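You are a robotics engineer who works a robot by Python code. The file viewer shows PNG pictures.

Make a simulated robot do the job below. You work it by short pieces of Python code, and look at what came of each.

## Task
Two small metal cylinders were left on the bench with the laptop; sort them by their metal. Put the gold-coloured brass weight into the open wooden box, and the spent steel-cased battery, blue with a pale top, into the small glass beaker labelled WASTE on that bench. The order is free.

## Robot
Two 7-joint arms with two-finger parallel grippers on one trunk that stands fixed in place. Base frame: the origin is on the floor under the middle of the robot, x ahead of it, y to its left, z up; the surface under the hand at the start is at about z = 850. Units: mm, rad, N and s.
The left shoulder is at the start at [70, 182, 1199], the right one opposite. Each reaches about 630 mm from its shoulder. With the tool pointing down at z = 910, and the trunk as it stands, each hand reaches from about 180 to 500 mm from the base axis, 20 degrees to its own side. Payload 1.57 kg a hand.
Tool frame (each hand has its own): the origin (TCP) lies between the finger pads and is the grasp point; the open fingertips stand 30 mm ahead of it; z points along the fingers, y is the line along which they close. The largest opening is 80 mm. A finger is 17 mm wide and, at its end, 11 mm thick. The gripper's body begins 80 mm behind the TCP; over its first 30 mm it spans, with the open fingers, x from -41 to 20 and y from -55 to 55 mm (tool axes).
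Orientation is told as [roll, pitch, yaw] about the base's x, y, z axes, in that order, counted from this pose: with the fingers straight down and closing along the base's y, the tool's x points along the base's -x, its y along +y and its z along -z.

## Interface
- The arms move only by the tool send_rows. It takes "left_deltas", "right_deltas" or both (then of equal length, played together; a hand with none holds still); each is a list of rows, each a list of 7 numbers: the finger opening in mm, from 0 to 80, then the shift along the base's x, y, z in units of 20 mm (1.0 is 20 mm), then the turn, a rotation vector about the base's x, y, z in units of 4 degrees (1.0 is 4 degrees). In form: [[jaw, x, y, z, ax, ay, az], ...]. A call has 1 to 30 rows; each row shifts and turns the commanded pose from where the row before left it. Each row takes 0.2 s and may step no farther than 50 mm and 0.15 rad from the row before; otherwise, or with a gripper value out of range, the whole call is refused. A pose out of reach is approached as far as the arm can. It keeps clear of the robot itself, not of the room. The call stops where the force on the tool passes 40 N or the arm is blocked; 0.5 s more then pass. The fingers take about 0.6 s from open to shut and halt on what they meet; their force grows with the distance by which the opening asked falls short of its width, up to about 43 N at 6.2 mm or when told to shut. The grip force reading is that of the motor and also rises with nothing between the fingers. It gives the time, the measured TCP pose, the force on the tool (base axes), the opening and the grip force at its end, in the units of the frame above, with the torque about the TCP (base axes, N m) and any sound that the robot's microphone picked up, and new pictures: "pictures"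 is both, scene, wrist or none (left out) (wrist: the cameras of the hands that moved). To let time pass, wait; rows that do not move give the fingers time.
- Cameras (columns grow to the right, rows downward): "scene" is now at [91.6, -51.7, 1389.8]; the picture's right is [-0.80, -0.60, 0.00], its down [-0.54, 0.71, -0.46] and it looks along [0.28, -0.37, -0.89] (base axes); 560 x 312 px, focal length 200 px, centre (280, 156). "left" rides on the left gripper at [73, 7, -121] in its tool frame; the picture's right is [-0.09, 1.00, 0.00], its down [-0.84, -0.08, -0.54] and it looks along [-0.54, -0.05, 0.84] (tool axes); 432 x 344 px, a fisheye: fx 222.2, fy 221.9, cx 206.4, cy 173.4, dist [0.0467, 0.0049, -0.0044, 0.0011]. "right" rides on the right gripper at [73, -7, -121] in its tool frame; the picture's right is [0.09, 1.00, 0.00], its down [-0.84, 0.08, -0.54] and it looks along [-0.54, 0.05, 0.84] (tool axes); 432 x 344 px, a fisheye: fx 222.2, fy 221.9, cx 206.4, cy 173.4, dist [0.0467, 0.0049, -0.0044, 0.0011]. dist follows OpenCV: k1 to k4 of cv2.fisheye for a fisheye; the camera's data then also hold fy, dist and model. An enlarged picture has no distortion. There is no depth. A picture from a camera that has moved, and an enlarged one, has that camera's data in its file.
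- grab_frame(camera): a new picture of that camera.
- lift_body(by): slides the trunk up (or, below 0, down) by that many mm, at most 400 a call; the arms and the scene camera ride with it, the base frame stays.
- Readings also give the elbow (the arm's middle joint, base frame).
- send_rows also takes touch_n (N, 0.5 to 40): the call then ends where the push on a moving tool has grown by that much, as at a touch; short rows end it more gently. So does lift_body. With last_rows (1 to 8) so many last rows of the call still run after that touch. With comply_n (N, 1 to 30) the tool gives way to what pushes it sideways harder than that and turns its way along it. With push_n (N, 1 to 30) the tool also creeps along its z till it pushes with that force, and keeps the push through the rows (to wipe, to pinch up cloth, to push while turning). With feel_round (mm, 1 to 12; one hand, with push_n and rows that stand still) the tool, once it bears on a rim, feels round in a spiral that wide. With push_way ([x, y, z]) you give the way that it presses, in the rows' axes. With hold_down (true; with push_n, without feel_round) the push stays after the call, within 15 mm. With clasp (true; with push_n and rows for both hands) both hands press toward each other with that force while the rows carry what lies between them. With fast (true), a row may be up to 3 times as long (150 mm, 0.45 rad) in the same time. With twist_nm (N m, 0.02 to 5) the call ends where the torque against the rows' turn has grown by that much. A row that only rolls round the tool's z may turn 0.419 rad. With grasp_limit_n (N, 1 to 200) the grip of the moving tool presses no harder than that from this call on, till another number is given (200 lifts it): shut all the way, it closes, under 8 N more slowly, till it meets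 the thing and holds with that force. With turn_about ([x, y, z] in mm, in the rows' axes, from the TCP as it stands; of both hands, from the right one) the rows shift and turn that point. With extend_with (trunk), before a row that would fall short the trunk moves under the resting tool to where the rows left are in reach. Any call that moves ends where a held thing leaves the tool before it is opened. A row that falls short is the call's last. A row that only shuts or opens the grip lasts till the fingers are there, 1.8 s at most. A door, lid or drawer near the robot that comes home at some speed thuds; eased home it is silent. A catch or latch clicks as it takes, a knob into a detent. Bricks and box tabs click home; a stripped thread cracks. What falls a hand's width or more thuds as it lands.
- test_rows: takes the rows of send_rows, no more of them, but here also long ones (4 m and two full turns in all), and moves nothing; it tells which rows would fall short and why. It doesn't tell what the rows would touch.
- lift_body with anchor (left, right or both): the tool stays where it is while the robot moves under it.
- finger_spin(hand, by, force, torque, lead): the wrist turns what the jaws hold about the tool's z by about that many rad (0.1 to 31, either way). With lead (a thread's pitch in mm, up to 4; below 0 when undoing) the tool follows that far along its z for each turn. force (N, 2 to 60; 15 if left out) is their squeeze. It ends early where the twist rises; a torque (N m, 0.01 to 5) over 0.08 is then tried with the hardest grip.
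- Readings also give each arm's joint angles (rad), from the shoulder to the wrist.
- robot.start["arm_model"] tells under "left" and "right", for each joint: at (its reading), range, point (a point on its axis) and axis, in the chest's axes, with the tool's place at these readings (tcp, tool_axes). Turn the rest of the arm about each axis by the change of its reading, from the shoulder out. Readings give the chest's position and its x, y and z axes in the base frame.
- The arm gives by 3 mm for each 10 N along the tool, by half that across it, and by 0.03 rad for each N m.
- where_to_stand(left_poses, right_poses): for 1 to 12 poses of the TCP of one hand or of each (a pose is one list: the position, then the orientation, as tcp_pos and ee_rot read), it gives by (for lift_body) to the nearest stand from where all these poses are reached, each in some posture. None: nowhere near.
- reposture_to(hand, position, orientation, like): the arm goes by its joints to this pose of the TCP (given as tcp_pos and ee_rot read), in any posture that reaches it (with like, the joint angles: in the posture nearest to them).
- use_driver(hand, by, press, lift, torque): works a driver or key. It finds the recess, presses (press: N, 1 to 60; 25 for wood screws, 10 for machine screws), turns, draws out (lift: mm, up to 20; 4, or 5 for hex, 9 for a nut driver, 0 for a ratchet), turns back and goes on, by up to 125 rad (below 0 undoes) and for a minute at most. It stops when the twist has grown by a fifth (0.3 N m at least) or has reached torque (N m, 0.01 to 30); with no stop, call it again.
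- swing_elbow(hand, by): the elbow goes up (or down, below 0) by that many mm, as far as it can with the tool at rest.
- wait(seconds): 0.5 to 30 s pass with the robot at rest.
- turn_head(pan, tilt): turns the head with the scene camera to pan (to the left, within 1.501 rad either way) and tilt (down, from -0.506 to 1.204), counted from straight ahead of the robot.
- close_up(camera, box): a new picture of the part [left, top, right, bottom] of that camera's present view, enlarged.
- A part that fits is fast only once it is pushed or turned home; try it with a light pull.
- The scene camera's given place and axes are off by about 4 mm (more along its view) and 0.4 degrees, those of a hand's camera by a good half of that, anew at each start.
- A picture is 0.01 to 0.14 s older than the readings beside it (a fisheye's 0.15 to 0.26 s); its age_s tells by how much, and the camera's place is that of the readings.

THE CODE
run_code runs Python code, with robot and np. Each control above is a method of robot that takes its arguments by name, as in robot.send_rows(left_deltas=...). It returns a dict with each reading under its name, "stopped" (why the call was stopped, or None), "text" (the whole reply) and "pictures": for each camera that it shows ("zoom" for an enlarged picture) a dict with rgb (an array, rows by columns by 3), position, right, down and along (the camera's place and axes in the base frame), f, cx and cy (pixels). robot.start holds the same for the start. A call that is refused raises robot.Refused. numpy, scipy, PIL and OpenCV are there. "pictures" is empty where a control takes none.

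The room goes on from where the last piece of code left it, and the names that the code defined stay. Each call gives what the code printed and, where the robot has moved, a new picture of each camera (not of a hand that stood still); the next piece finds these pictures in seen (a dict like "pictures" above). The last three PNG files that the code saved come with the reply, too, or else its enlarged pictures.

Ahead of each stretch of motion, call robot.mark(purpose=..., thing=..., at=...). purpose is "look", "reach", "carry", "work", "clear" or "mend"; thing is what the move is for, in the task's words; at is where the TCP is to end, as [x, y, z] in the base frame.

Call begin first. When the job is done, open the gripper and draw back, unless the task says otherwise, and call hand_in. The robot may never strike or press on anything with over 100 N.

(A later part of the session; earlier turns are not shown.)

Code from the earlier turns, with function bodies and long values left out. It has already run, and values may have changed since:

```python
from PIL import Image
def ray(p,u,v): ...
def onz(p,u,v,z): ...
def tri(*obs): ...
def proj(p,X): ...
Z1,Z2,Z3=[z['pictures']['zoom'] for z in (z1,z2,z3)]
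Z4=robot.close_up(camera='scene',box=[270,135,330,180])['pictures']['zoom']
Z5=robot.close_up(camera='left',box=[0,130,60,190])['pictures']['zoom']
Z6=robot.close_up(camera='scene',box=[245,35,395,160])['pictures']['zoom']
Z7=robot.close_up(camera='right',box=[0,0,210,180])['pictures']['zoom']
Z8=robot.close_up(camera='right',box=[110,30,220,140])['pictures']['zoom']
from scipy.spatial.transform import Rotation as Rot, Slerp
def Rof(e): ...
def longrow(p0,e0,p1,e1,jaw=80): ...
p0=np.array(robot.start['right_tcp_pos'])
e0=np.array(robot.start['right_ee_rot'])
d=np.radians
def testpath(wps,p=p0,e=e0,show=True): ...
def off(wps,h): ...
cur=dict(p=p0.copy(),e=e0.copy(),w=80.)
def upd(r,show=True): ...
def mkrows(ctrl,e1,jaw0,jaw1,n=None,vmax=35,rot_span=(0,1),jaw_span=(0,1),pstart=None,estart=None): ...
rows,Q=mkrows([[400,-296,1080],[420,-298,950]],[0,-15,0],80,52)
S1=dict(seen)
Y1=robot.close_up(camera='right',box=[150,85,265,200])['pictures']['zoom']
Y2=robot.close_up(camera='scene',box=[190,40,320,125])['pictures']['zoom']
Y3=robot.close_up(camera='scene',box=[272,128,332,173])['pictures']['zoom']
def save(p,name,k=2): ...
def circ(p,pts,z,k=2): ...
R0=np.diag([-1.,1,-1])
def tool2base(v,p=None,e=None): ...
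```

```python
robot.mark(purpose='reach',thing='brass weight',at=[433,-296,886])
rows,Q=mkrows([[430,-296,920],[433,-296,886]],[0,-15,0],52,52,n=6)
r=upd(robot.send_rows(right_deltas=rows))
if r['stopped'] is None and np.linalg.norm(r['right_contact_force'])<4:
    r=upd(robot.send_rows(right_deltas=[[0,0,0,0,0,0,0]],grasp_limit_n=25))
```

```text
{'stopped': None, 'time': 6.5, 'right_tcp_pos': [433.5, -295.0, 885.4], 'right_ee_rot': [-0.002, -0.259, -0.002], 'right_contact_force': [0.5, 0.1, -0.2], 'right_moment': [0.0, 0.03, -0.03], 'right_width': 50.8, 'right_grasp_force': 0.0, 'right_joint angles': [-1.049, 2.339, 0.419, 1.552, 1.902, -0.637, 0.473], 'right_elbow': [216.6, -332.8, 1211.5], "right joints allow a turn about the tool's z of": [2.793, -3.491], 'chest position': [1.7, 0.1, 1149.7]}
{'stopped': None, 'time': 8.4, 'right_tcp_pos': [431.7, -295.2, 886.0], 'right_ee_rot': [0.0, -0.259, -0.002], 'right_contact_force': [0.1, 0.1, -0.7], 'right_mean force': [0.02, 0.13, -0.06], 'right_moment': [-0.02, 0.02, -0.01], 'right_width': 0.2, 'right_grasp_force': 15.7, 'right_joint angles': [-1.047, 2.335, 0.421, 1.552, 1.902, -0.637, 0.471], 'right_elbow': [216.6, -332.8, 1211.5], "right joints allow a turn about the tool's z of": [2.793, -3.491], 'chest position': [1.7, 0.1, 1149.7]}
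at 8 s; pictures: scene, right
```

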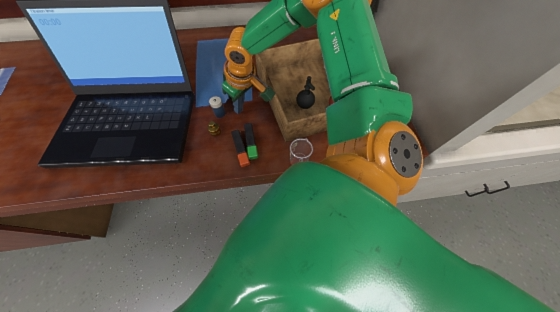

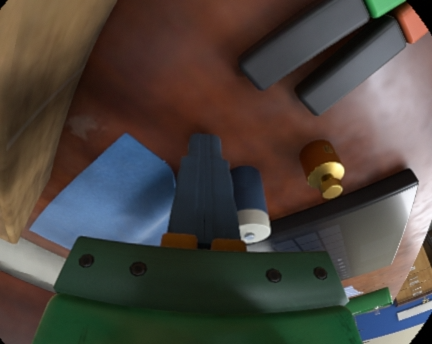

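```python
print(r['text'])
S2=dict(seen)
X1=robot.close_up(camera='right',box=[220,125,360,255])['pictures']['zoom']
X2=robot.close_up(camera='scene',box=[175,85,275,145])['pictures']['zoom']
X3=robot.close_up(camera='left',box=[0,125,75,200])['pictures']['zoom']
save(X1,'a.png');save(X2,'b.png');save(X3,'c.png')
```

```text
time: 8.4
left_tcp_pos: [345.7, 252.2, 1146.5]
left_ee_rot: [0.001, 0.001, -0.001]
left_contact_force: [-0.3, -0.1, 0.4]
left_mean force: [-0.06, -0.16, -0.1]
left_moment: [-0.02, 0.0, 0.03]
left_width: 79.8
left_grasp_force: 0.1
left_joint angles: [2.386, 0.859, -1.834, 1.403, -1.101, 2.012, -2.562]
left_elbow: [181.6, 333.3, 1261.8]
right_tcp_pos: [431.7, -295.2, 886.0]
right_ee_rot: [0.0, -0.259, -0.002]
right_contact_force: [0.1, 0.1, -0.7]
right_mean force: [0.02, 0.13, -0.06]
right_moment: [-0.02, 0.02, -0.01]
right_width: 0.2
right_grasp_force: 15.7
right_joint angles: [-1.047, 2.335, 0.421, 1.552, 1.902, -0.637, 0.471]
right_elbow: [216.6, -332.8, 1211.5]
right joints allow a turn about the tool's z of: [2.793, -3.491]
trunk travel left (down, up): [-786.0, 154.0]
chest position: [1.7, 0.1, 1149.7]
chest axes: [[1.0, 0.0, -0.0027], [0.0, 1.0, 0.0002], [0.0027, -0.0002, 1.0]]
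head pan, tilt: [-0.923, 1.087]
at 8 s; pictures: a.png, b.png, c.png
```

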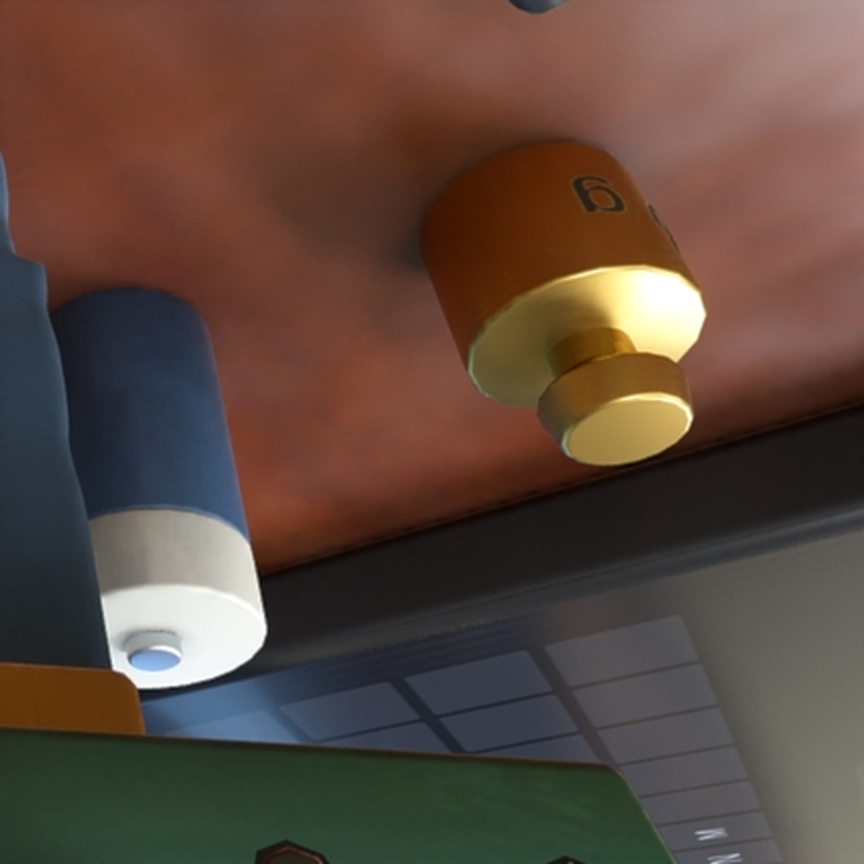

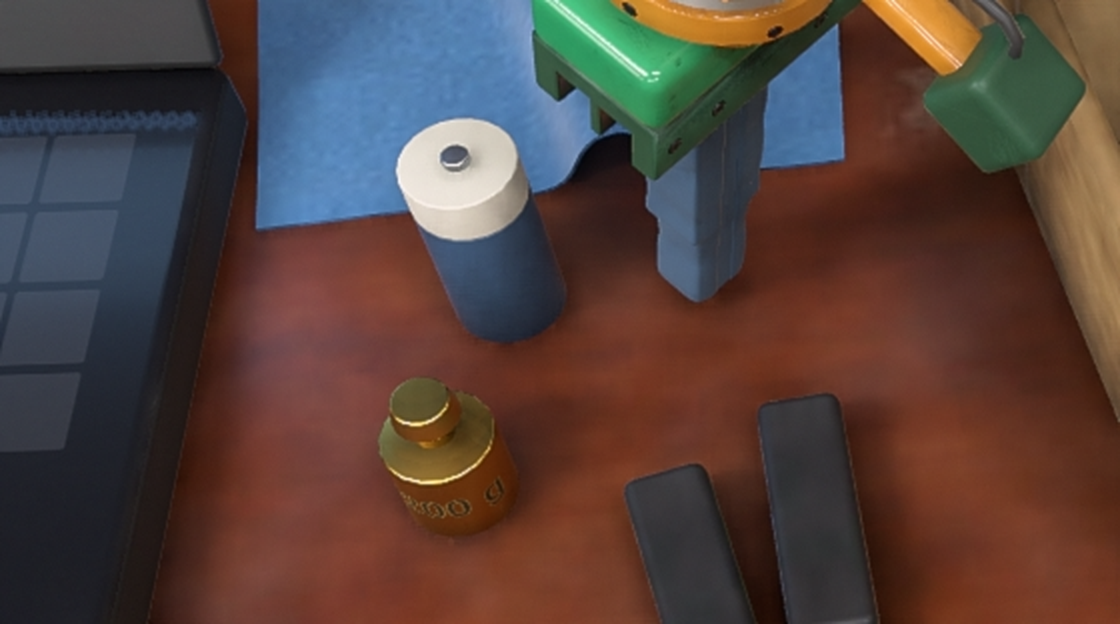

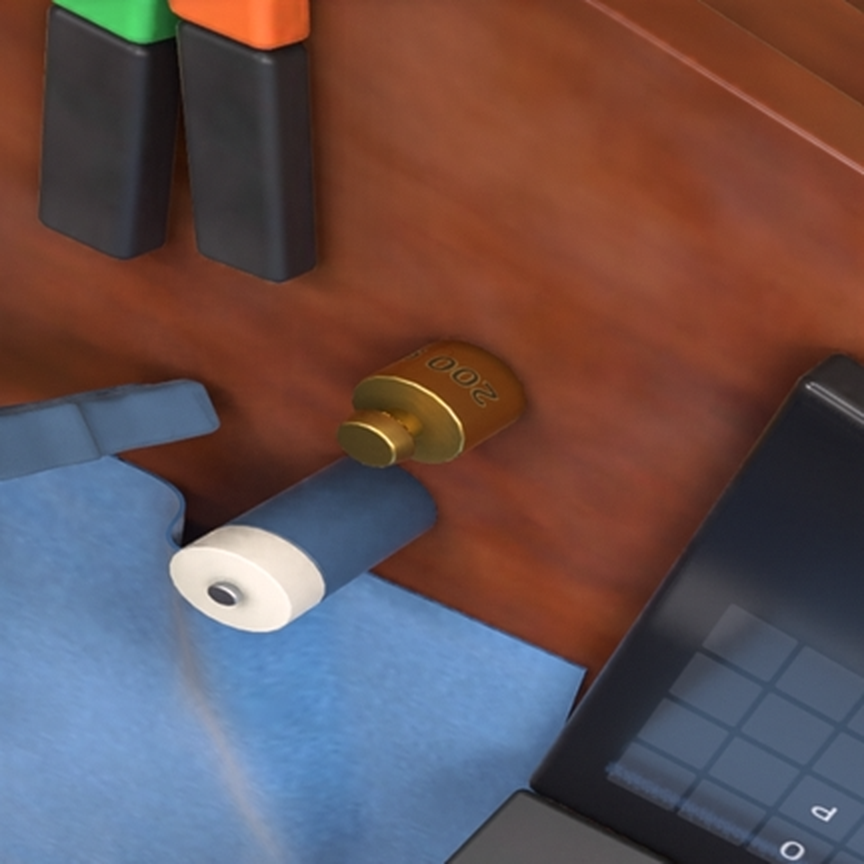

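```python
print('knob',tri((X1,627/2,428/2),(X3,365/2,443/2)),tri((X1,627/2,428/2),(X3,365/2,443/2),(X2,420/2,402/2)))
for z in (887,889,891): print(z,onz(X1,627/2,428/2,z),circ(X1,[(562,441),(600,405),(660,392),(692,412),(665,450),(605,465)],z), 'scene shift',onz(X2,420/2,402/2,z)-onz(Y2,430/2,462/2,z),'left shift',onz(X3,365/2,443/2,z)-onz(Z5,120,197,z))
for z in (874,876,878): print(z,circ(X1,[(469,368),(480,333),(545,283),(630,266),(700,291),(706,316),(697,345),(500,402)],z))
print('nub',tri((X1,155/2,659/2),(Z2,245.5,299.5)),tri((X1,155/2,659/2),(Z2,245.5,299.5),(X3,222/2,595/2)))
for z in (906,908,910): print(z,onz(X1,155/2,659/2,z),circ(X1,[(103,597),(165,584),(230,595),(266,630),(240,670),(150,689)],z-2))
print(onz(X2,455/2,155/2,909)-onz(Y2,265/2,440/2,909))
print('markers',[onz(S2['right'],u,v,858) for u,v in [(240,62),(261,90),(295,92),(316,116),(405,45)]])
print('laptop edge',[onz(X1,u/2,v/2,849) for u,v in [(260,570),(863,405)]])
X4=robot.close_up(camera='right',box=[170,115,240,185])['pictures']['zoom']
print(proj(X4,tool2base([8.5,0,30])),proj(X4,tool2base([8.5,0,0])),X4['f'])
```

```text
knob (array([ 446.3, -196.7,  888.8]), [2.0, 2.0]) (array([ 445.5, -200.8,  889.8]), [2.6, 4.6, 4.9])
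887 [ 451.4 -193.8  887. ] (array([ 452. , -193.5]), np.float64(17.4)) scene shift [ 5.6 99.5  0. ] left shift [  3.7 101.9   0. ]
889 [ 449. -196.  889.] (array([ 449.6, -195.7]), np.float64(17.0)) scene shift [ 5.5 99.1  0. ] left shift [  3.5 101.7   0. ]
891 [ 446.6 -198.2  891. ] (array([ 447.2, -197.9]), np.float64(16.7)) scene shift [ 5.5 98.7  0. ] left shift [  3.4 101.5   0. ]
874 (array([ 447.9, -197. ]), np.float64(32.6))
876 (array([ 445.8, -198.9]), np.float64(32.0))
878 (array([ 443.7, -200.8]), np.float64(31.4))
nub (array([ 478.3, -258.7,  913.6]), [1.0, 1.0]) (array([ 484.7, -256.5,  906.6]), [3.8, 2.1, 2.6])
906 [ 494.3 -255.   906. ] (array([ 492.3, -255.1]), np.float64(35.2))
908 [ 490.3 -256.2  908. ] (array([ 488.4, -256.2]), np.float64(34.3))
910 [ 486.2 -257.4  910. ] (array([ 484.5, -257.4]), np.float64(33.5))
[-0.  -0.2  0. ]
markers [array([ 374.7, -282.5,  858. ]), array([ 391.1, -266.2,  858. ]), array([ 388.7, -243.6,  858. ]), array([ 403.9, -221.7,  858. ]), array([ 335.7, -176.8,  858. ])]
laptop edge [array([ 560.3, -207.2,  849. ]), array([ 485.1, -111.5,  849. ])]
[241.3 112.5] [244.6 225.9] 1333.7
at 8 s; pictures: 095_zoom.png
```

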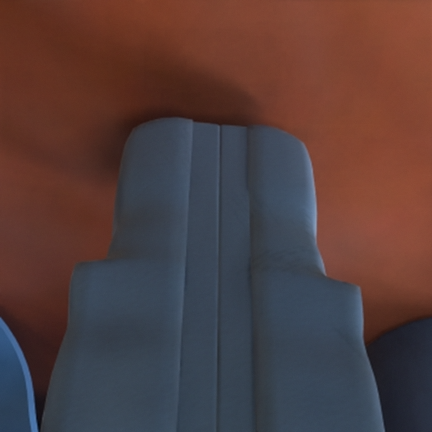

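```python
robot.mark(purpose='mend',thing='brass weight',at=[438.5,-196.5,886])
rows,Q=mkrows([[420,-295,960],[422,-205,975],[429,-196.5,930]],[0,-15,0],0,52,n=9,jaw_span=(0,0.45))
print(Q,[round(x[0]) for x in rows])
print(robot.test_rows(right_deltas=rows)['text'])
r=upd(robot.send_rows(right_deltas=rows))
W1=robot.close_up(camera='right',box=[150,85,265,200])['pictures']['zoom'];save(W1,'a.png')
```

```text
[[ 431.7 -295.2  886. ]
 [ 430.9 -295.   891.2]
 [ 428.8 -293.   904.9]
 [ 426.2 -285.5  923.5]
 [ 424.1 -269.9  941.6]
 [ 423.3 -247.5  953.1]
 [ 424.1 -223.6  954.7]
 [ 426.2 -205.5  946.4]
 [ 428.2 -197.9  935. ]
 [ 429.  -196.5  930. ]] [4, 15, 30, 48, 52, 52, 52, 52, 52]
every row is in reach
{'stopped': None, 'time': 10.6, 'right_tcp_pos': [430.0, -195.1, 930.3], 'right_ee_rot': [-0.002, -0.267, 0.003], 'right_contact_force': [0.0, -0.1, -0.2], 'right_moment': [0.0, 0.02, 0.0], 'right_width': 51.9, 'right_grasp_force': 0.0, 'right_joint angles': [-0.972, 2.515, 0.616, 1.758, 1.759, -0.796, 0.92], 'right_elbow': [233.6, -297.8, 1237.3], "right joints allow a turn about the tool's z of": [2.094, -3.84], 'chest position': [1.6, 0.4, 1149.3]}
at 11 s; pictures: scene, right, a.png
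```

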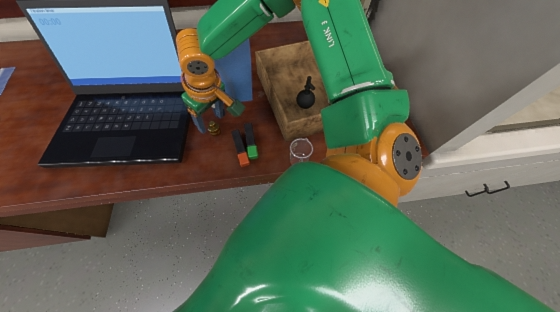

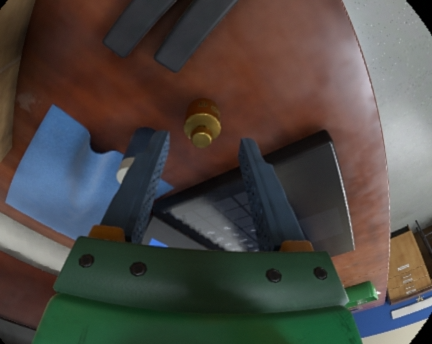

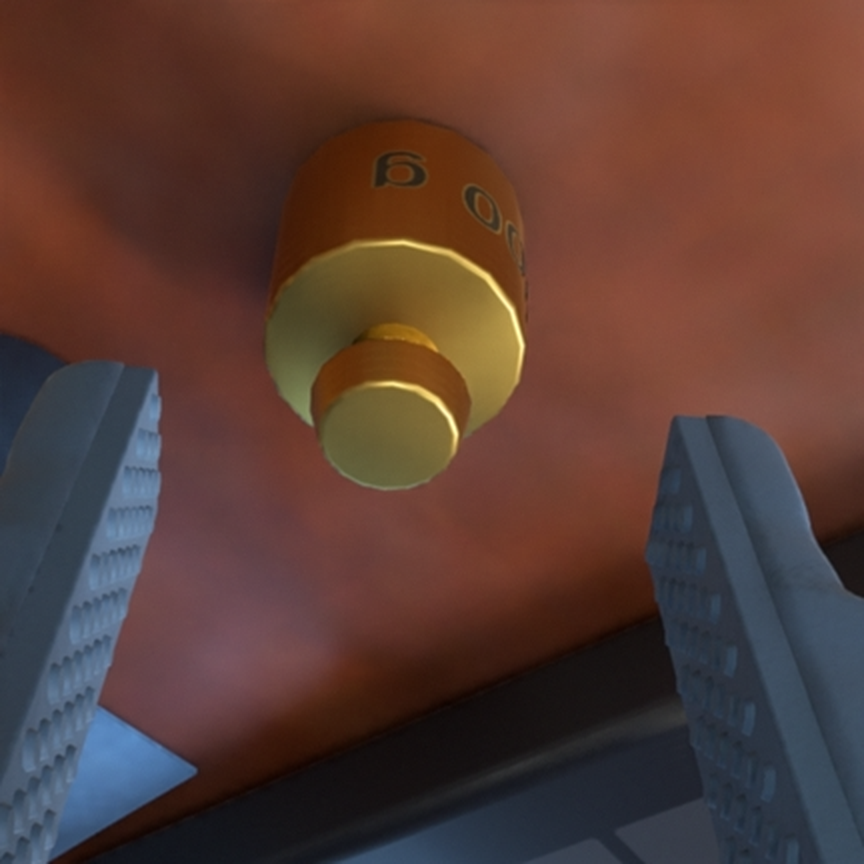

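```python
print(tri((W1,389/2,436/2),(X1,627/2,428/2)))
for z in (876,878): print(z,circ(W1,[(266,340),(278,290),(335,248),(400,240),(470,258),(515,310),(524,355),(510,395),(280,395)],z))
for z in (889,891): print(z,onz(W1,389/2,436/2,z))
for t in (15,18,20):
    rows,Q=mkrows([[436,-197,910],[438.5,-197,886]],[0,-t,0],52,52,n=5)
    print(t,robot.test_rows(right_deltas=rows)['text'])
```

```text
(array([ 442.8, -200.7,  892.9]), [1.0, 1.0])
876 (array([ 442.6, -200.5]), np.float64(30.8))
878 (array([ 441.1, -200.5]), np.float64(30.4))
889 [ 444.8 -200.4  889. ]
891 [ 443.1 -200.4  891. ]
15 every row is in reach
18 every row is in reach
20 every row is in reach
at 11 s; pictures: scene
```

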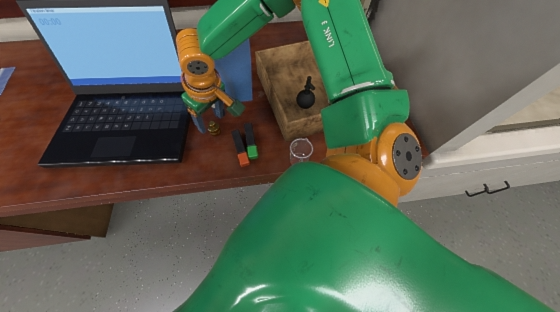

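```python
robot.mark(purpose='reach',thing='brass weight',at=[437.2,-197.7,886])
rows,Q=mkrows([[435,-197.7,910],[437.2,-197.7,886]],[0,-18,0],52,52,n=5)
r=upd(robot.send_rows(right_deltas=rows))
W2=robot.close_up(camera='right',box=[150,95,265,210])['pictures']['zoom'];save(W2,'a.png')
```

```text
{'stopped': None, 'time': 11.9, 'right_tcp_pos': [438.8, -198.2, 885.0], 'right_ee_rot': [0.003, -0.314, 0.003], 'right_contact_force': [-0.4, -0.5, 0.2], 'right_moment': [0.0, -0.02, 0.0], 'right_width': 51.9, 'right_grasp_force': 0.0, 'right_joint angles': [-1.133, 2.515, 0.618, 1.728, 1.538, -0.681, 1.065], 'right_elbow': [245.0, -298.7, 1207.0], "right joints allow a turn about the tool's z of": [1.92, -4.014], 'chest position': [2.9, -0.0, 1148.1]}
at 12 s; pictures: scene, right, a.png
```

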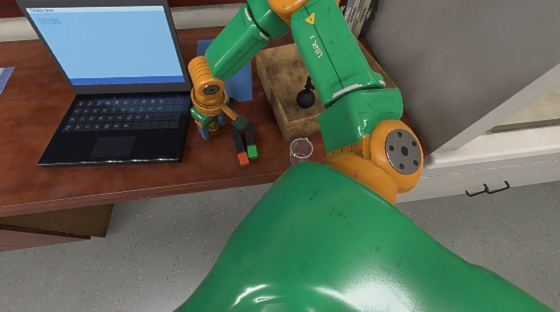

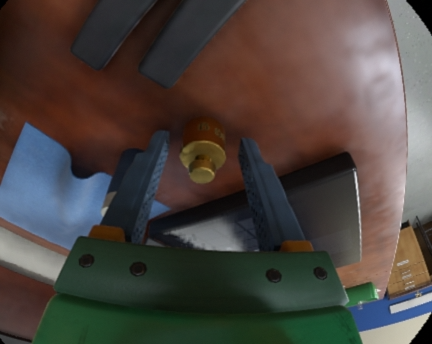

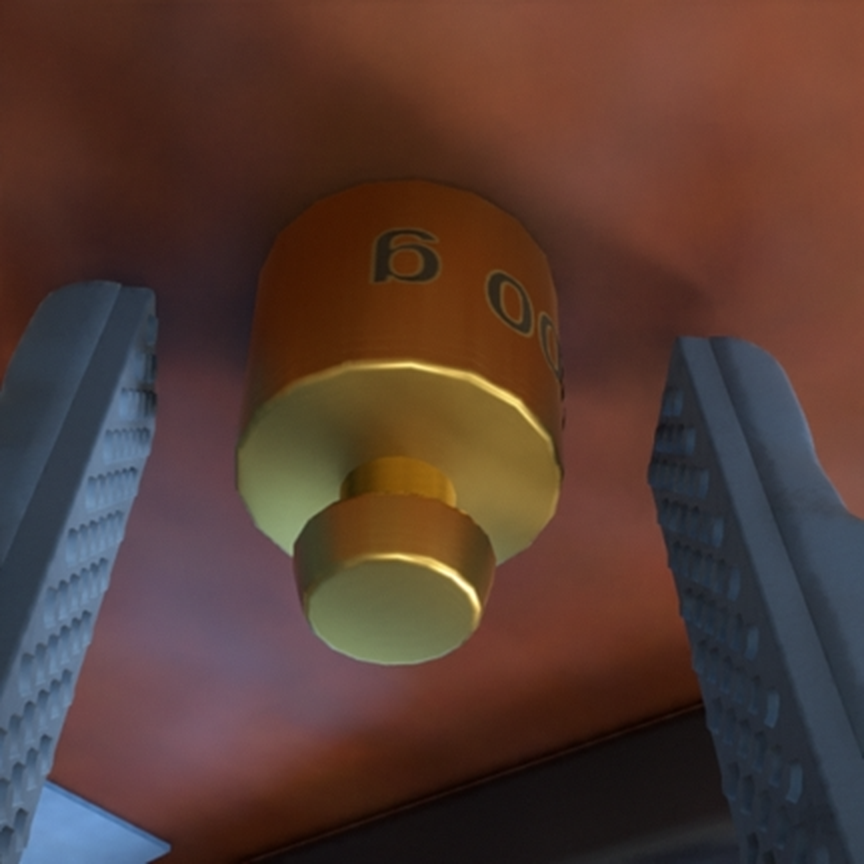

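```python
print(tri((W2,393/2,610/2),(W1,389/2,436/2),(X1,627/2,428/2)))
print(circ(W2,[(237,470),(255,415),(320,368),(410,362),(500,390),(558,470),(545,535),(262,530)],877))
r=upd(robot.send_rows(right_deltas=[[0,0,0,0,0,0,0]],grasp_limit_n=25))
```

```text
(array([ 443. , -200.5,  892.4]), [0.5, 0.8, 1.3])
(array([ 441.9, -200.4]), np.float64(31.2))
{'stopped': None, 'time': 13.6, 'right_tcp_pos': [437.9, -198.4, 886.1], 'right_ee_rot': [0.004, -0.314, -0.002], 'right_contact_force': [0.3, 1.7, 2.1], 'right_mean force': [-0.22, 0.32, 0.92], 'right_moment': [-0.04, 0.0, 0.02], 'right_width': 30.9, 'right_grasp_force': 24.6, 'right_joint angles': [-1.134, 2.515, 0.618, 1.721, 1.545, -0.682, 1.058], 'right_elbow': [246.5, -300.6, 1211.3], "right joints allow a turn about the tool's z of": [1.92, -4.014], 'chest position': [1.7, 0.6, 1148.4]}
at 14 s; pictures: scene, right
```

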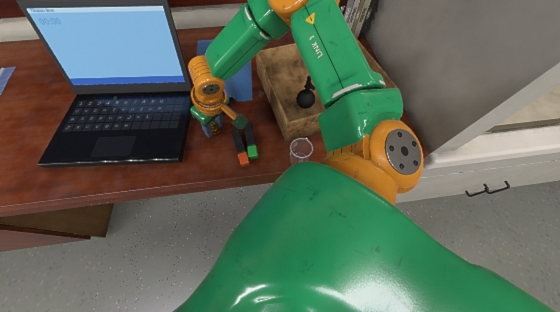

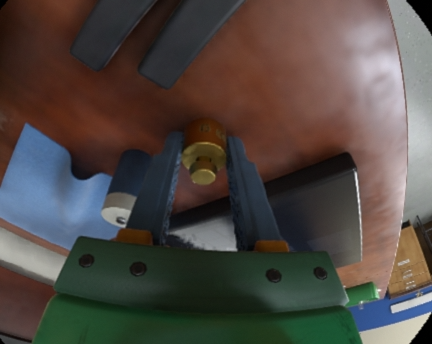

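```python
print('B',tri((Z6,123,76),(S1['right'],49,198),(S2['right'],15,243)))
print('red bulb',tri((Z6,333,146),(Z7,301,290)))
print('vials',tri((Z6,301,63),(Z7,250,352)),tri((Z6,314,94),(Z7,261,329)))
print([onz(Z8,u,v,950) for u,v in [(354,212),(332,224),(197,400),(200,432),(50,0)]])
rows,Q=mkrows([[432,-200,1040],[415,-290,1045],[372,-470,1065],[372,-485,975]],[0,-18,0],0,0,vmax=38)
print(Q);print(robot.test_rows(right_deltas=rows)['text'])
```

```text
B (array([ 506.7, -469.6,  932. ]), [2.2, 2.4, 1.0])
red bulb (array([ 205.3, -487.4,  974.2]), [0.1, 0.1])
vials (array([ 322.3, -630.2,  941.5]), [1.1, 1.1]) (array([ 279.7, -598.5,  933.5]), [2.6, 2.6])
[array([ 249.4, -296.8,  950. ]), array([ 256.5, -308.2,  950. ]), array([ 365., -386.,  950.]), array([ 386.6, -385. ,  950. ]), array([ 172.5, -445.2,  950. ])]
[[ 437.9 -198.4  886.1]
 [ 437.7 -198.5  890.2]
 [ 437.2 -198.9  901.8]
 [ 436.2 -200.7  919.9]
 [ 434.5 -205.3  943.1]
 [ 431.5 -215.3  969.3]
 [ 426.9 -233.6  994.7]
 [ 420.6 -260.4 1015. ]
 [ 413.2 -292.7 1028.4]
 [ 405.4 -327.4 1035.7]
 [ 397.6 -362.2 1038. ]
 [ 390.2 -395.6 1035.9]
 [ 383.5 -426.  1029.6]
 [ 378.  -451.6 1019. ]
 [ 374.3 -470.1 1004.8]
 [ 372.5 -480.3  990. ]
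 [ 372.  -484.2  979. ]
 [ 372.  -485.   975. ]]
every row is in reach
at 14 s; pictures: scene
```

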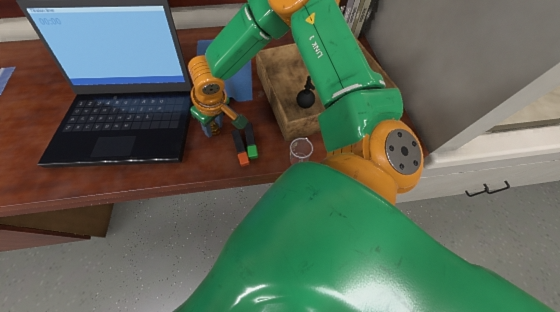

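```python
robot.mark(purpose='carry',thing='brass weight into the wooden box',at=[380,-490,896])
rows,Q=mkrows([[432,-200,1040],[418,-290,1045],[380,-480,1070],[380,-490,955]],[0,-18,0],0,0,vmax=38)
t=robot.test_rows(right_deltas=rows+[[0,0,0,-3.4,0,0,0]])['text'];print(t)
if t.startswith('every'):
    r=upd(robot.send_rows(right_deltas=rows))
```

```text
every row is in reach
{'stopped': None, 'time': 18.1, 'right_tcp_pos': [378.8, -491.8, 954.5], 'right_ee_rot': [0.001, -0.316, -0.005], 'right_contact_force': [0.5, -0.9, -2.4], 'right_moment': [-0.01, -0.02, -0.02], 'right_width': 30.9, 'right_grasp_force': 24.7, 'right_joint angles': [-0.874, 1.855, 0.571, 0.984, 2.046, -1.121, -0.463], 'right_elbow': [137.4, -388.7, 1178.8], "right joints allow a turn about the tool's z of": [3.665, -2.443], 'chest position': [3.2, -1.9, 1148.5]}
at 18 s; pictures: scene, right
```

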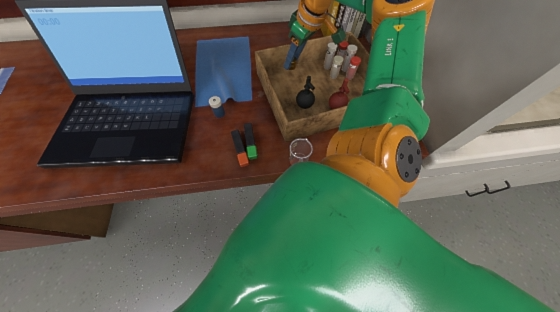

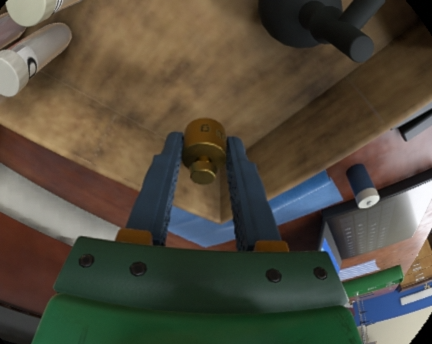

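```python
rows=[[0,0,0,-x/20,0,0,0] for x in [5]*9+[3]*2+[2]*9]
r=upd(robot.send_rows(right_deltas=rows,touch_n=3))
```

```text
{'stopped': "stopped in row 17 (right hand): the force on the tool changed by as much as was asked; the commanded pose now lies on the row's line, as far along as the tool got", 'time': 22.1, 'right_tcp_pos': [380.7, -489.5, 896.0], 'right_ee_rot': [0.001, -0.316, -0.003], 'right_contact_force': [0.1, -0.3, 0.6], 'right_moment': [-0.05, -0.01, -0.05], 'right_width': 30.9, 'right_grasp_force': 24.4, 'right_joint angles': [-1.131, 1.911, 0.504, 0.944, 2.29, -0.881, -0.574], 'right_elbow': [152.2, -384.3, 1165.8], "right joints allow a turn about the tool's z of": [3.84, -2.443], 'chest position': [2.4, -0.3, 1148.8]}
at 22 s; pictures: scene, right
```

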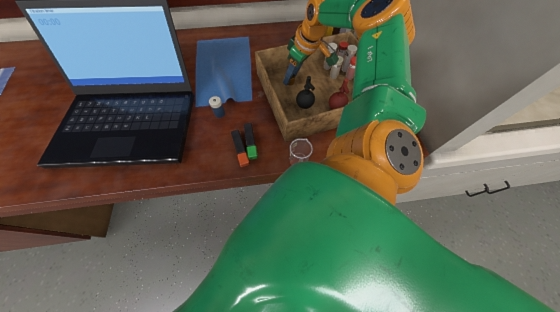

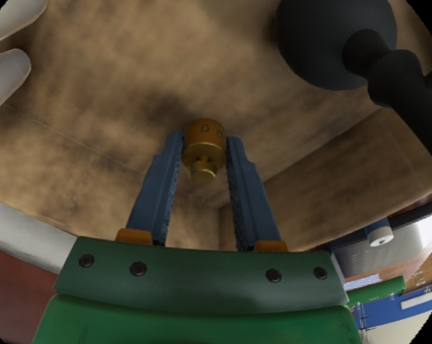

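```python
robot.mark(purpose='clear',thing='brass weight',at=[382,-487,1000])
rowsA,Q=mkrows([[380,-490,960],[382,-487,1000]],[0,-18,0],54,54,n=5)
rowsA=[[42,0,0,0,0,0,0],[54,0,0,0,0,0,0]][1:]+rowsA
rowsB,QB=mkrows([[392,-465,1050],[455,-262,1060],[468,-255,962]],[0,-15,0],54,54,pstart=[382,-487,1000],estart=d(np.array([0,-18.,0])),vmax=38)
print(QB)
t=robot.test_rows(right_deltas=rowsA+rowsB+[[54,.35,0,-1.9,0,0,0]])['text'];print(t)
if t.startswith('every'):
    r=upd(robot.send_rows(right_deltas=rowsA,pictures='wrist'))
    save(r['pictures']['right'],'a.png')
    robot.mark(purpose='reach',thing='battery',at=[475,-255,926])
    r=upd(robot.send_rows(right_deltas=rowsB))
    V1=robot.close_up(camera='right',box=[150,85,265,200])['pictures']['zoom'];save(V1,'b.png')
    V2=robot.close_up(camera='scene',box=[190,35,370,135])['pictures']['zoom'];save(V2,'c.png')
```

```text
[[ 382.  -487.  1000. ]
 [ 383.2 -484.2 1004.9]
 [ 387.3 -473.1 1015.3]
 [ 394.3 -452.7 1025.6]
 [ 403.6 -425.2 1033. ]
 [ 414.4 -393.2 1036.7]
 [ 426.1 -359.  1036. ]
 [ 437.8 -325.4 1030.2]
 [ 448.8 -295.4 1018.7]
 [ 458.  -272.6 1001.8]
 [ 464.2 -259.9  982.6]
 [ 467.2 -255.6  967.6]
 [ 468.  -255.   962. ]]
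every row is in reach
{'stopped': None, 'time': 24.0, 'right_tcp_pos': [381.0, -488.7, 998.9], 'right_ee_rot': [0.002, -0.314, -0.004], 'right_contact_force': [0.6, -0.5, 0.2], 'right_moment': [0.02, -0.01, -0.02], 'right_width': 53.7, 'right_grasp_force': 0.1, 'right_joint angles': [-0.679, 1.925, 0.443, 0.958, 2.084, -1.232, -0.456], 'right_elbow': [139.2, -384.1, 1202.5], "right joints allow a turn about the tool's z of": [3.665, -2.443], 'chest position': [2.2, -0.3, 1148.8]}
{'stopped': None, 'time': 27.6, 'right_tcp_pos': [467.3, -256.1, 961.6], 'right_ee_rot': [-0.004, -0.262, 0.006], 'right_contact_force': [0.0, -0.6, -0.7], 'right_moment': [0.02, 0.01, 0.05], 'right_width': 53.7, 'right_grasp_force': 0.0, 'right_joint angles': [-0.958, 2.466, 0.593, 1.421, 2.046, -0.911, 0.436], 'right_elbow': [226.9, -308.5, 1237.1], "right joints allow a turn about the tool's z of": [2.618, -3.491], 'chest position': [2.9, 0.2, 1148.5]}
at 28 s; pictures: scene, right, a.png, b.png, c.png
```

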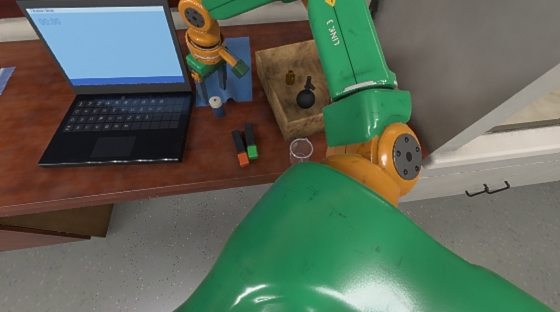

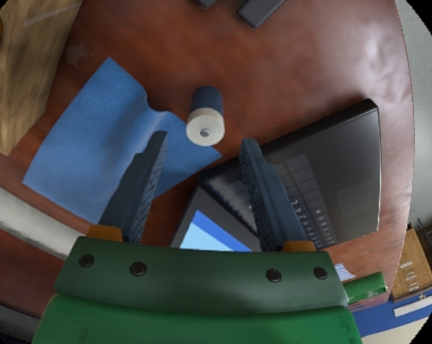

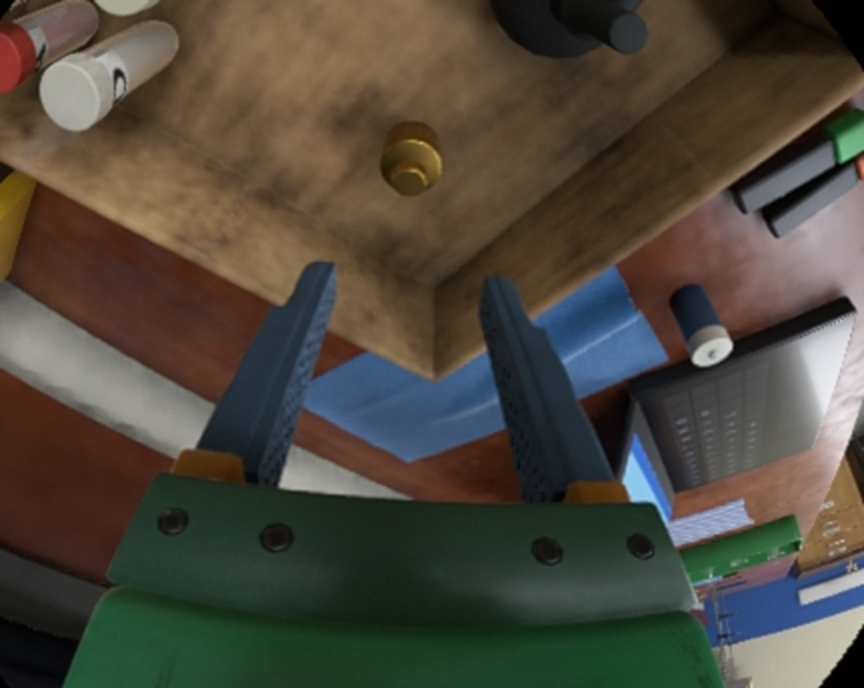

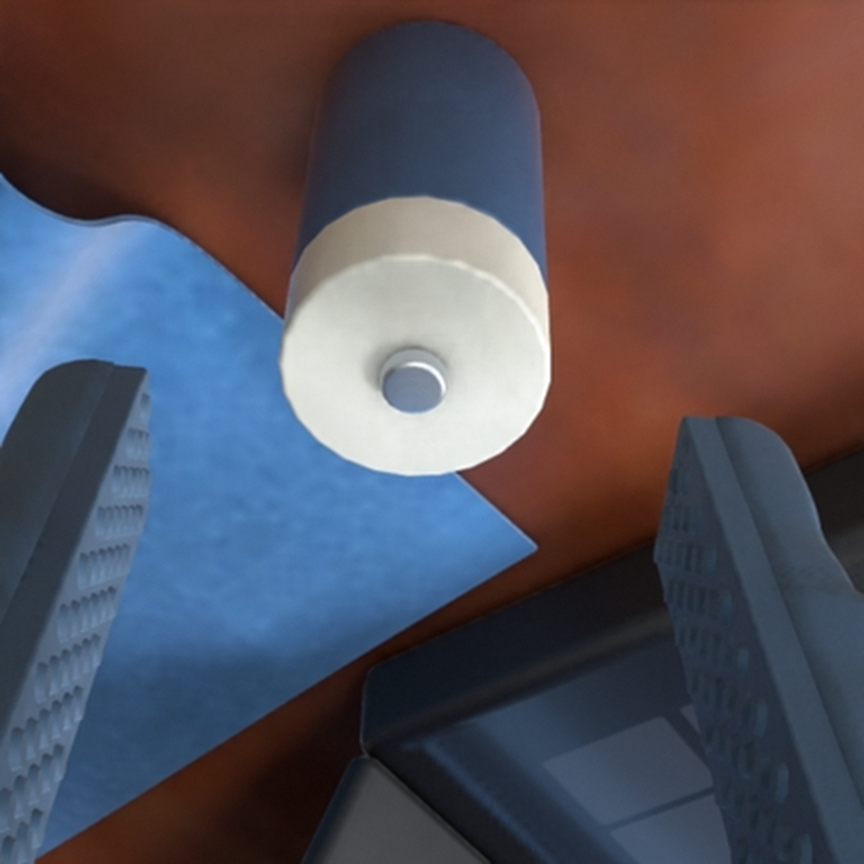

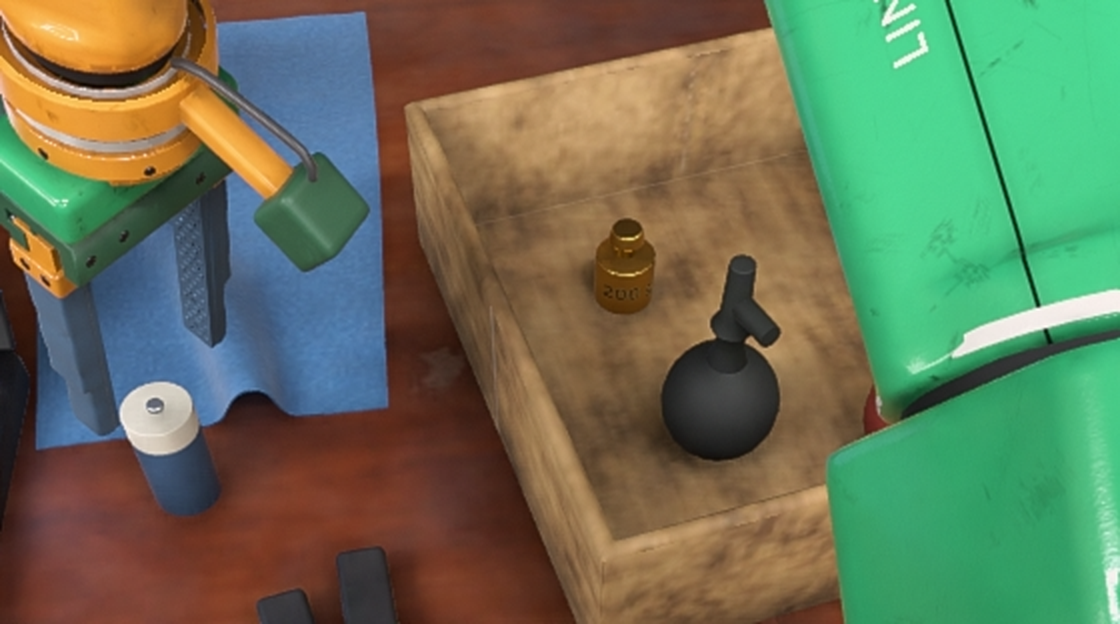

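```python
from scipy.optimize import least_squares
def corr(p,x):
    M=np.stack([p['right'],p['down'],p['along']],1);M2=M@Rot.from_rotvec(x[:3]).as_matrix()
    q=dict(p);q['right'],q['down'],q['along']=M2.T;q['position']=p['position']+M@x[3:6];return q
obs={'k0':[('r',Z2,152,171),('r',Y1,215.5,192.5),('l',Z5,120,197),('s',Z1,306.5,150),('s',Y2,215,231)],
'k1':[('r',X1,313.5,214),('r',W1,194.5,218),('r',W2,196.5,305),('l',X3,182.5,221.5),('s',X2,210,201)],
'nub':[('r',Z2,245.5,299.5),('r',X1,77.5,329.5),('r',V1,206.5,193.5),('l',Z5,210.5,274.5),('l',X3,111,297.5),('s',Z1,198.5,138),('s',X2,227.5,77.5)],
'c1':[('r',Z2,288,379),('r',W1,98.5,385),('r',W2,85,423),('r',V1,269,273.5),('l',Z5,401,324),('s',Z1,104,166),('s',X2,128.5,114.5)],
'c2':[('r',Z2,9,114),('r',Y1,3.5,84),('l',Z5,91,177),('s',Z1,378,133),('s',X2,422,79.5)],
'spout':[('r',Z3,142,242),('s',Z4,310,94),('s',Y3,313,74)],
'bulb':[('r',Z8,87,267),('s',Z6,246,141),('s',Y2,479,137)]}
names=list(obs);X0=[tri(*[o[1:] for o in obs[k]])[0] for k in names]
pX4=np.array([431.7,-295.2,886.0]);eX4=np.array([0,-0.259,-0.002])
def res(x):
    C={'r':x[:6],'l':x[6:12],'s':x[12:18]};out=[]
    for i,k in enumerate(names):
        X=x[18+3*i:21+3*i]
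        for c,p,u,v in obs[k]:
            o,dd=ray(corr(p,C[c]),u,v);out+=list(np.cross(X-o,dd)/0.7)
    q=corr(X4,C['r']);out.append((proj(q,tool2base([8,0,29],pX4,eX4))[0]-220)/3)
    for c,s in (('r',.55),('l',.55),('s',1)): out+=list(C[c][:3]/(0.006*s))+list(C[c][3:]/(3.5*s))
    return np.array(out)
sol=least_squares(res,np.r_[np.zeros(18),np.ravel(X0)],x_scale=np.r_[([.005]*3+[2]*3)*3,[2]*(3*len(names))])
CR,CL,CS=sol.x[:6],sol.x[6:12],sol.x[12:18]
print(sol.cost,[(c[:3]*1000,c[3:]) for c in (CR,CL,CS)])
for i,k in enumerate(names):print(k,sol.x[18+3*i:21+3*i])
V1c=corr(V1,CR)
for z in (905,907,909): print(z,circ(V1c,[(280,360),(305,290),(370,257),(440,256),(520,295),(550,365),(525,435),(440,475),(370,468),(305,425)],z))
for z in (848,850): print(z,onz(V1c,430/2,20/2,z))
Z3c=corr(Z3,CR);Y3c=corr(Y3,CS)
for z in (915,920,925):
    print(z,'outer',circ(Z3c,[(226,145),(298,222),(220,319),(157,205),(275,165),(285,280),(175,298)],z,1),'inner',circ(Z3c,[(226,153),(290,222),(220,310),(163,210),(270,172)],z,1),circ(Y3c,[(393,280),(430,190),(540,148),(680,215),(709,300),(660,390),(560,423),(440,378)],z))
```

```text
22.733561591990107 [(array([-3. , -1.6, -5.6]), array([ 2.8, -1.2,  2. ])), (array([ 2.2, -1.7,  2.2]), array([-0.7,  0.9, -2.2])), (array([-2.7,  0.7, -5.9]), array([-2.4,  4. , -1.6]))]
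k0 [ 437.2 -296.2  891.5]
k1 [ 443.1 -198.   890.3]
nub [ 481.4 -255.4  909.2]
c1 [ 560.9 -226.8  849.7]
c2 [ 437.8 -356.2  851.2]
spout [ 199.9 -301.3  918.1]
bulb [ 289.2 -435.1  966.8]
905 (array([ 481.8, -255.1]), np.float64(33.1))
907 (array([ 480.3, -255.2]), np.float64(32.7))
909 (array([ 478.7, -255.2]), np.float64(32.3))
848 [ 465.4 -256.6  848. ]
850 [ 464.5 -256.6  850. ]
915 outer (array([ 195.2, -270.2]), np.float64(55.0)) inner (array([ 194.9, -270.4]), np.float64(49.3)) (array([ 195.6, -272.1]), np.float64(55.7))
920 outer (array([ 195.2, -270.5]), np.float64(54.3)) inner (array([ 194.9, -270.6]), np.float64(48.7)) (array([ 194.4, -269.4]), np.float64(55.0))
925 outer (array([ 195.2, -270.7]), np.float64(53.7)) inner (array([ 194.9, -270.8]), np.float64(48.2)) (array([ 193.2, -266.8]), np.float64(54.4))
at 28 s; pictures: none, as the robot has not moved
```

```python
robot.mark(purpose='reach',thing='battery',at=[474.5,-255.3,926])
rows,Q=mkrows([[473,-255.3,945],[474.5,-255.3,926]],[0,-15,0],54,54,n=4)
t=robot.test_rows(right_deltas=rows)['text'];print(t)
r=upd(robot.send_rows(right_deltas=rows))
V3=robot.close_up(camera='right',box=[150,85,265,200])['pictures']['zoom'];save(V3,'a.png')
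V4=robot.close_up(camera='left',box=[0,150,55,205])['pictures']['zoom'];save(V4,'b.png')
```

```text
every row is in reach
{'stopped': None, 'time': 28.7, 'right_tcp_pos': [475.1, -256.0, 925.5], 'right_ee_rot': [0.002, -0.263, -0.003], 'right_contact_force': [0.4, -0.9, -0.2], 'right_moment': [-0.02, 0.01, 0.03], 'right_width': 53.7, 'right_grasp_force': 0.1, 'right_joint angles': [-1.093, 2.496, 0.597, 1.354, 2.032, -0.819, 0.438], 'right_elbow': [236.7, -302.8, 1215.4], "right joints allow a turn about the tool's z of": [2.618, -3.491], 'chest position': [3.1, 0.2, 1148.5]}
at 29 s; pictures: scene, right, a.png, b.png
```

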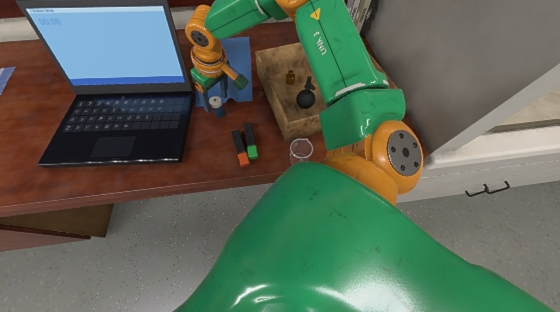

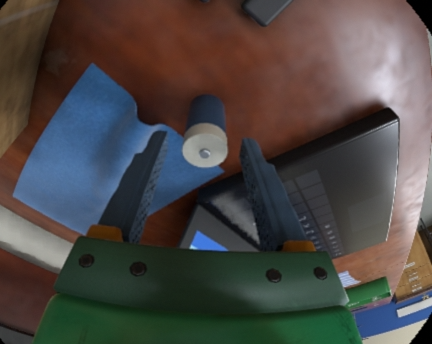

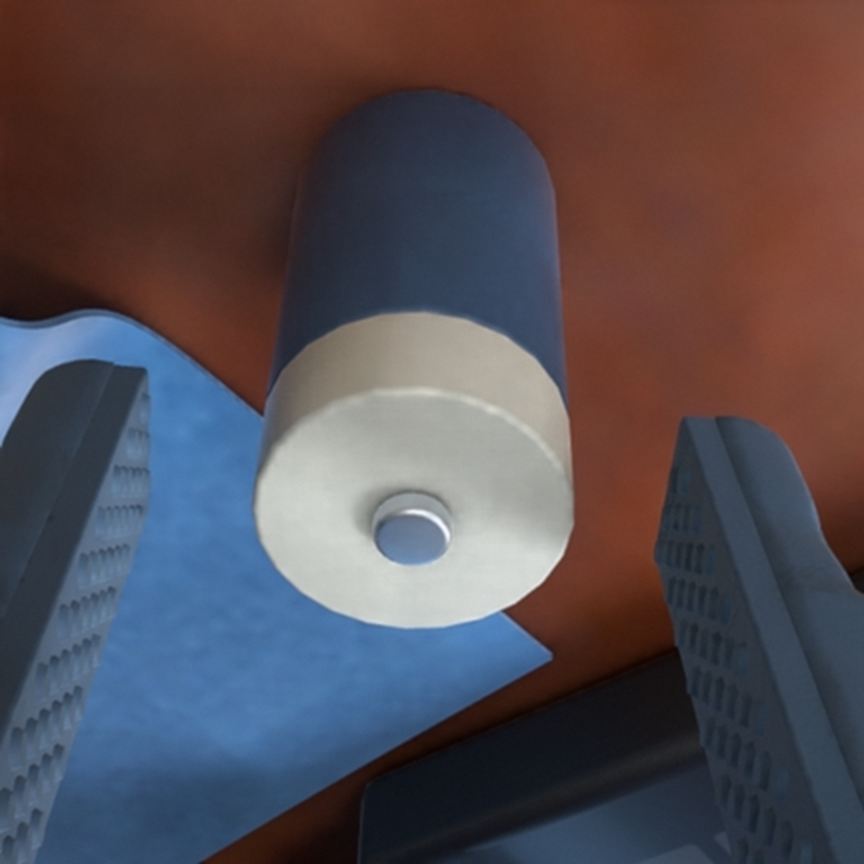

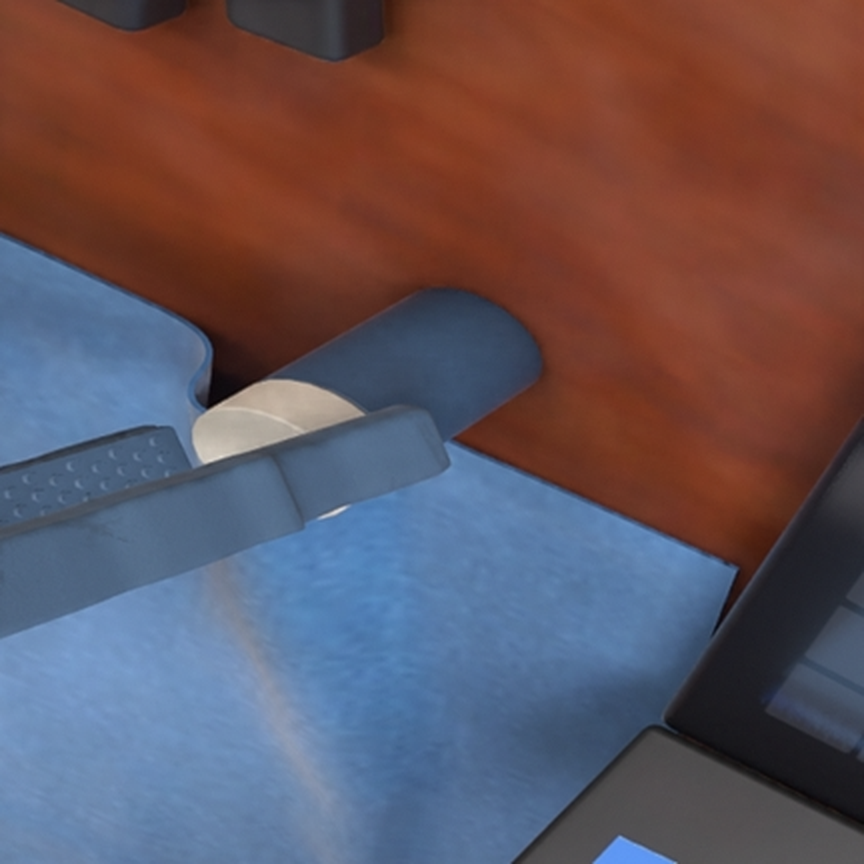

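```python
r=upd(robot.send_rows(right_deltas=[[0,0,0,0,0,0,0]],grasp_limit_n=25))
pg,eg=cur['p'].copy(),cur['e'].copy()
V5=robot.close_up(camera='right',box=[150,85,265,200])['pictures']['zoom'];save(V5,'a.png')
V6=robot.close_up(camera='scene',box=[185,85,245,125])['pictures']['zoom'];save(V6,'b.png')
V7=robot.close_up(camera='scene',box=[272,128,332,173])['pictures']['zoom'];save(V7,'c.png')
```

```text
{'stopped': None, 'time': 29.9, 'right_tcp_pos': [475.2, -256.9, 924.9], 'right_ee_rot': [0.004, -0.256, -0.004], 'right_contact_force': [0.7, -0.5, 0.1], 'right_mean force': [0.08, 0.02, -0.32], 'right_moment': [-0.02, 0.02, -0.04], 'right_width': 31.9, 'right_grasp_force': 23.6, 'right_joint angles': [-1.096, 2.498, 0.6, 1.347, 2.037, -0.826, 0.433], 'right_elbow': [239.3, -302.9, 1218.2], "right joints allow a turn about the tool's z of": [2.618, -3.491], 'chest position': [3.4, 0.1, 1148.5]}
at 30 s; pictures: scene, right, a.png, b.png, c.png
```

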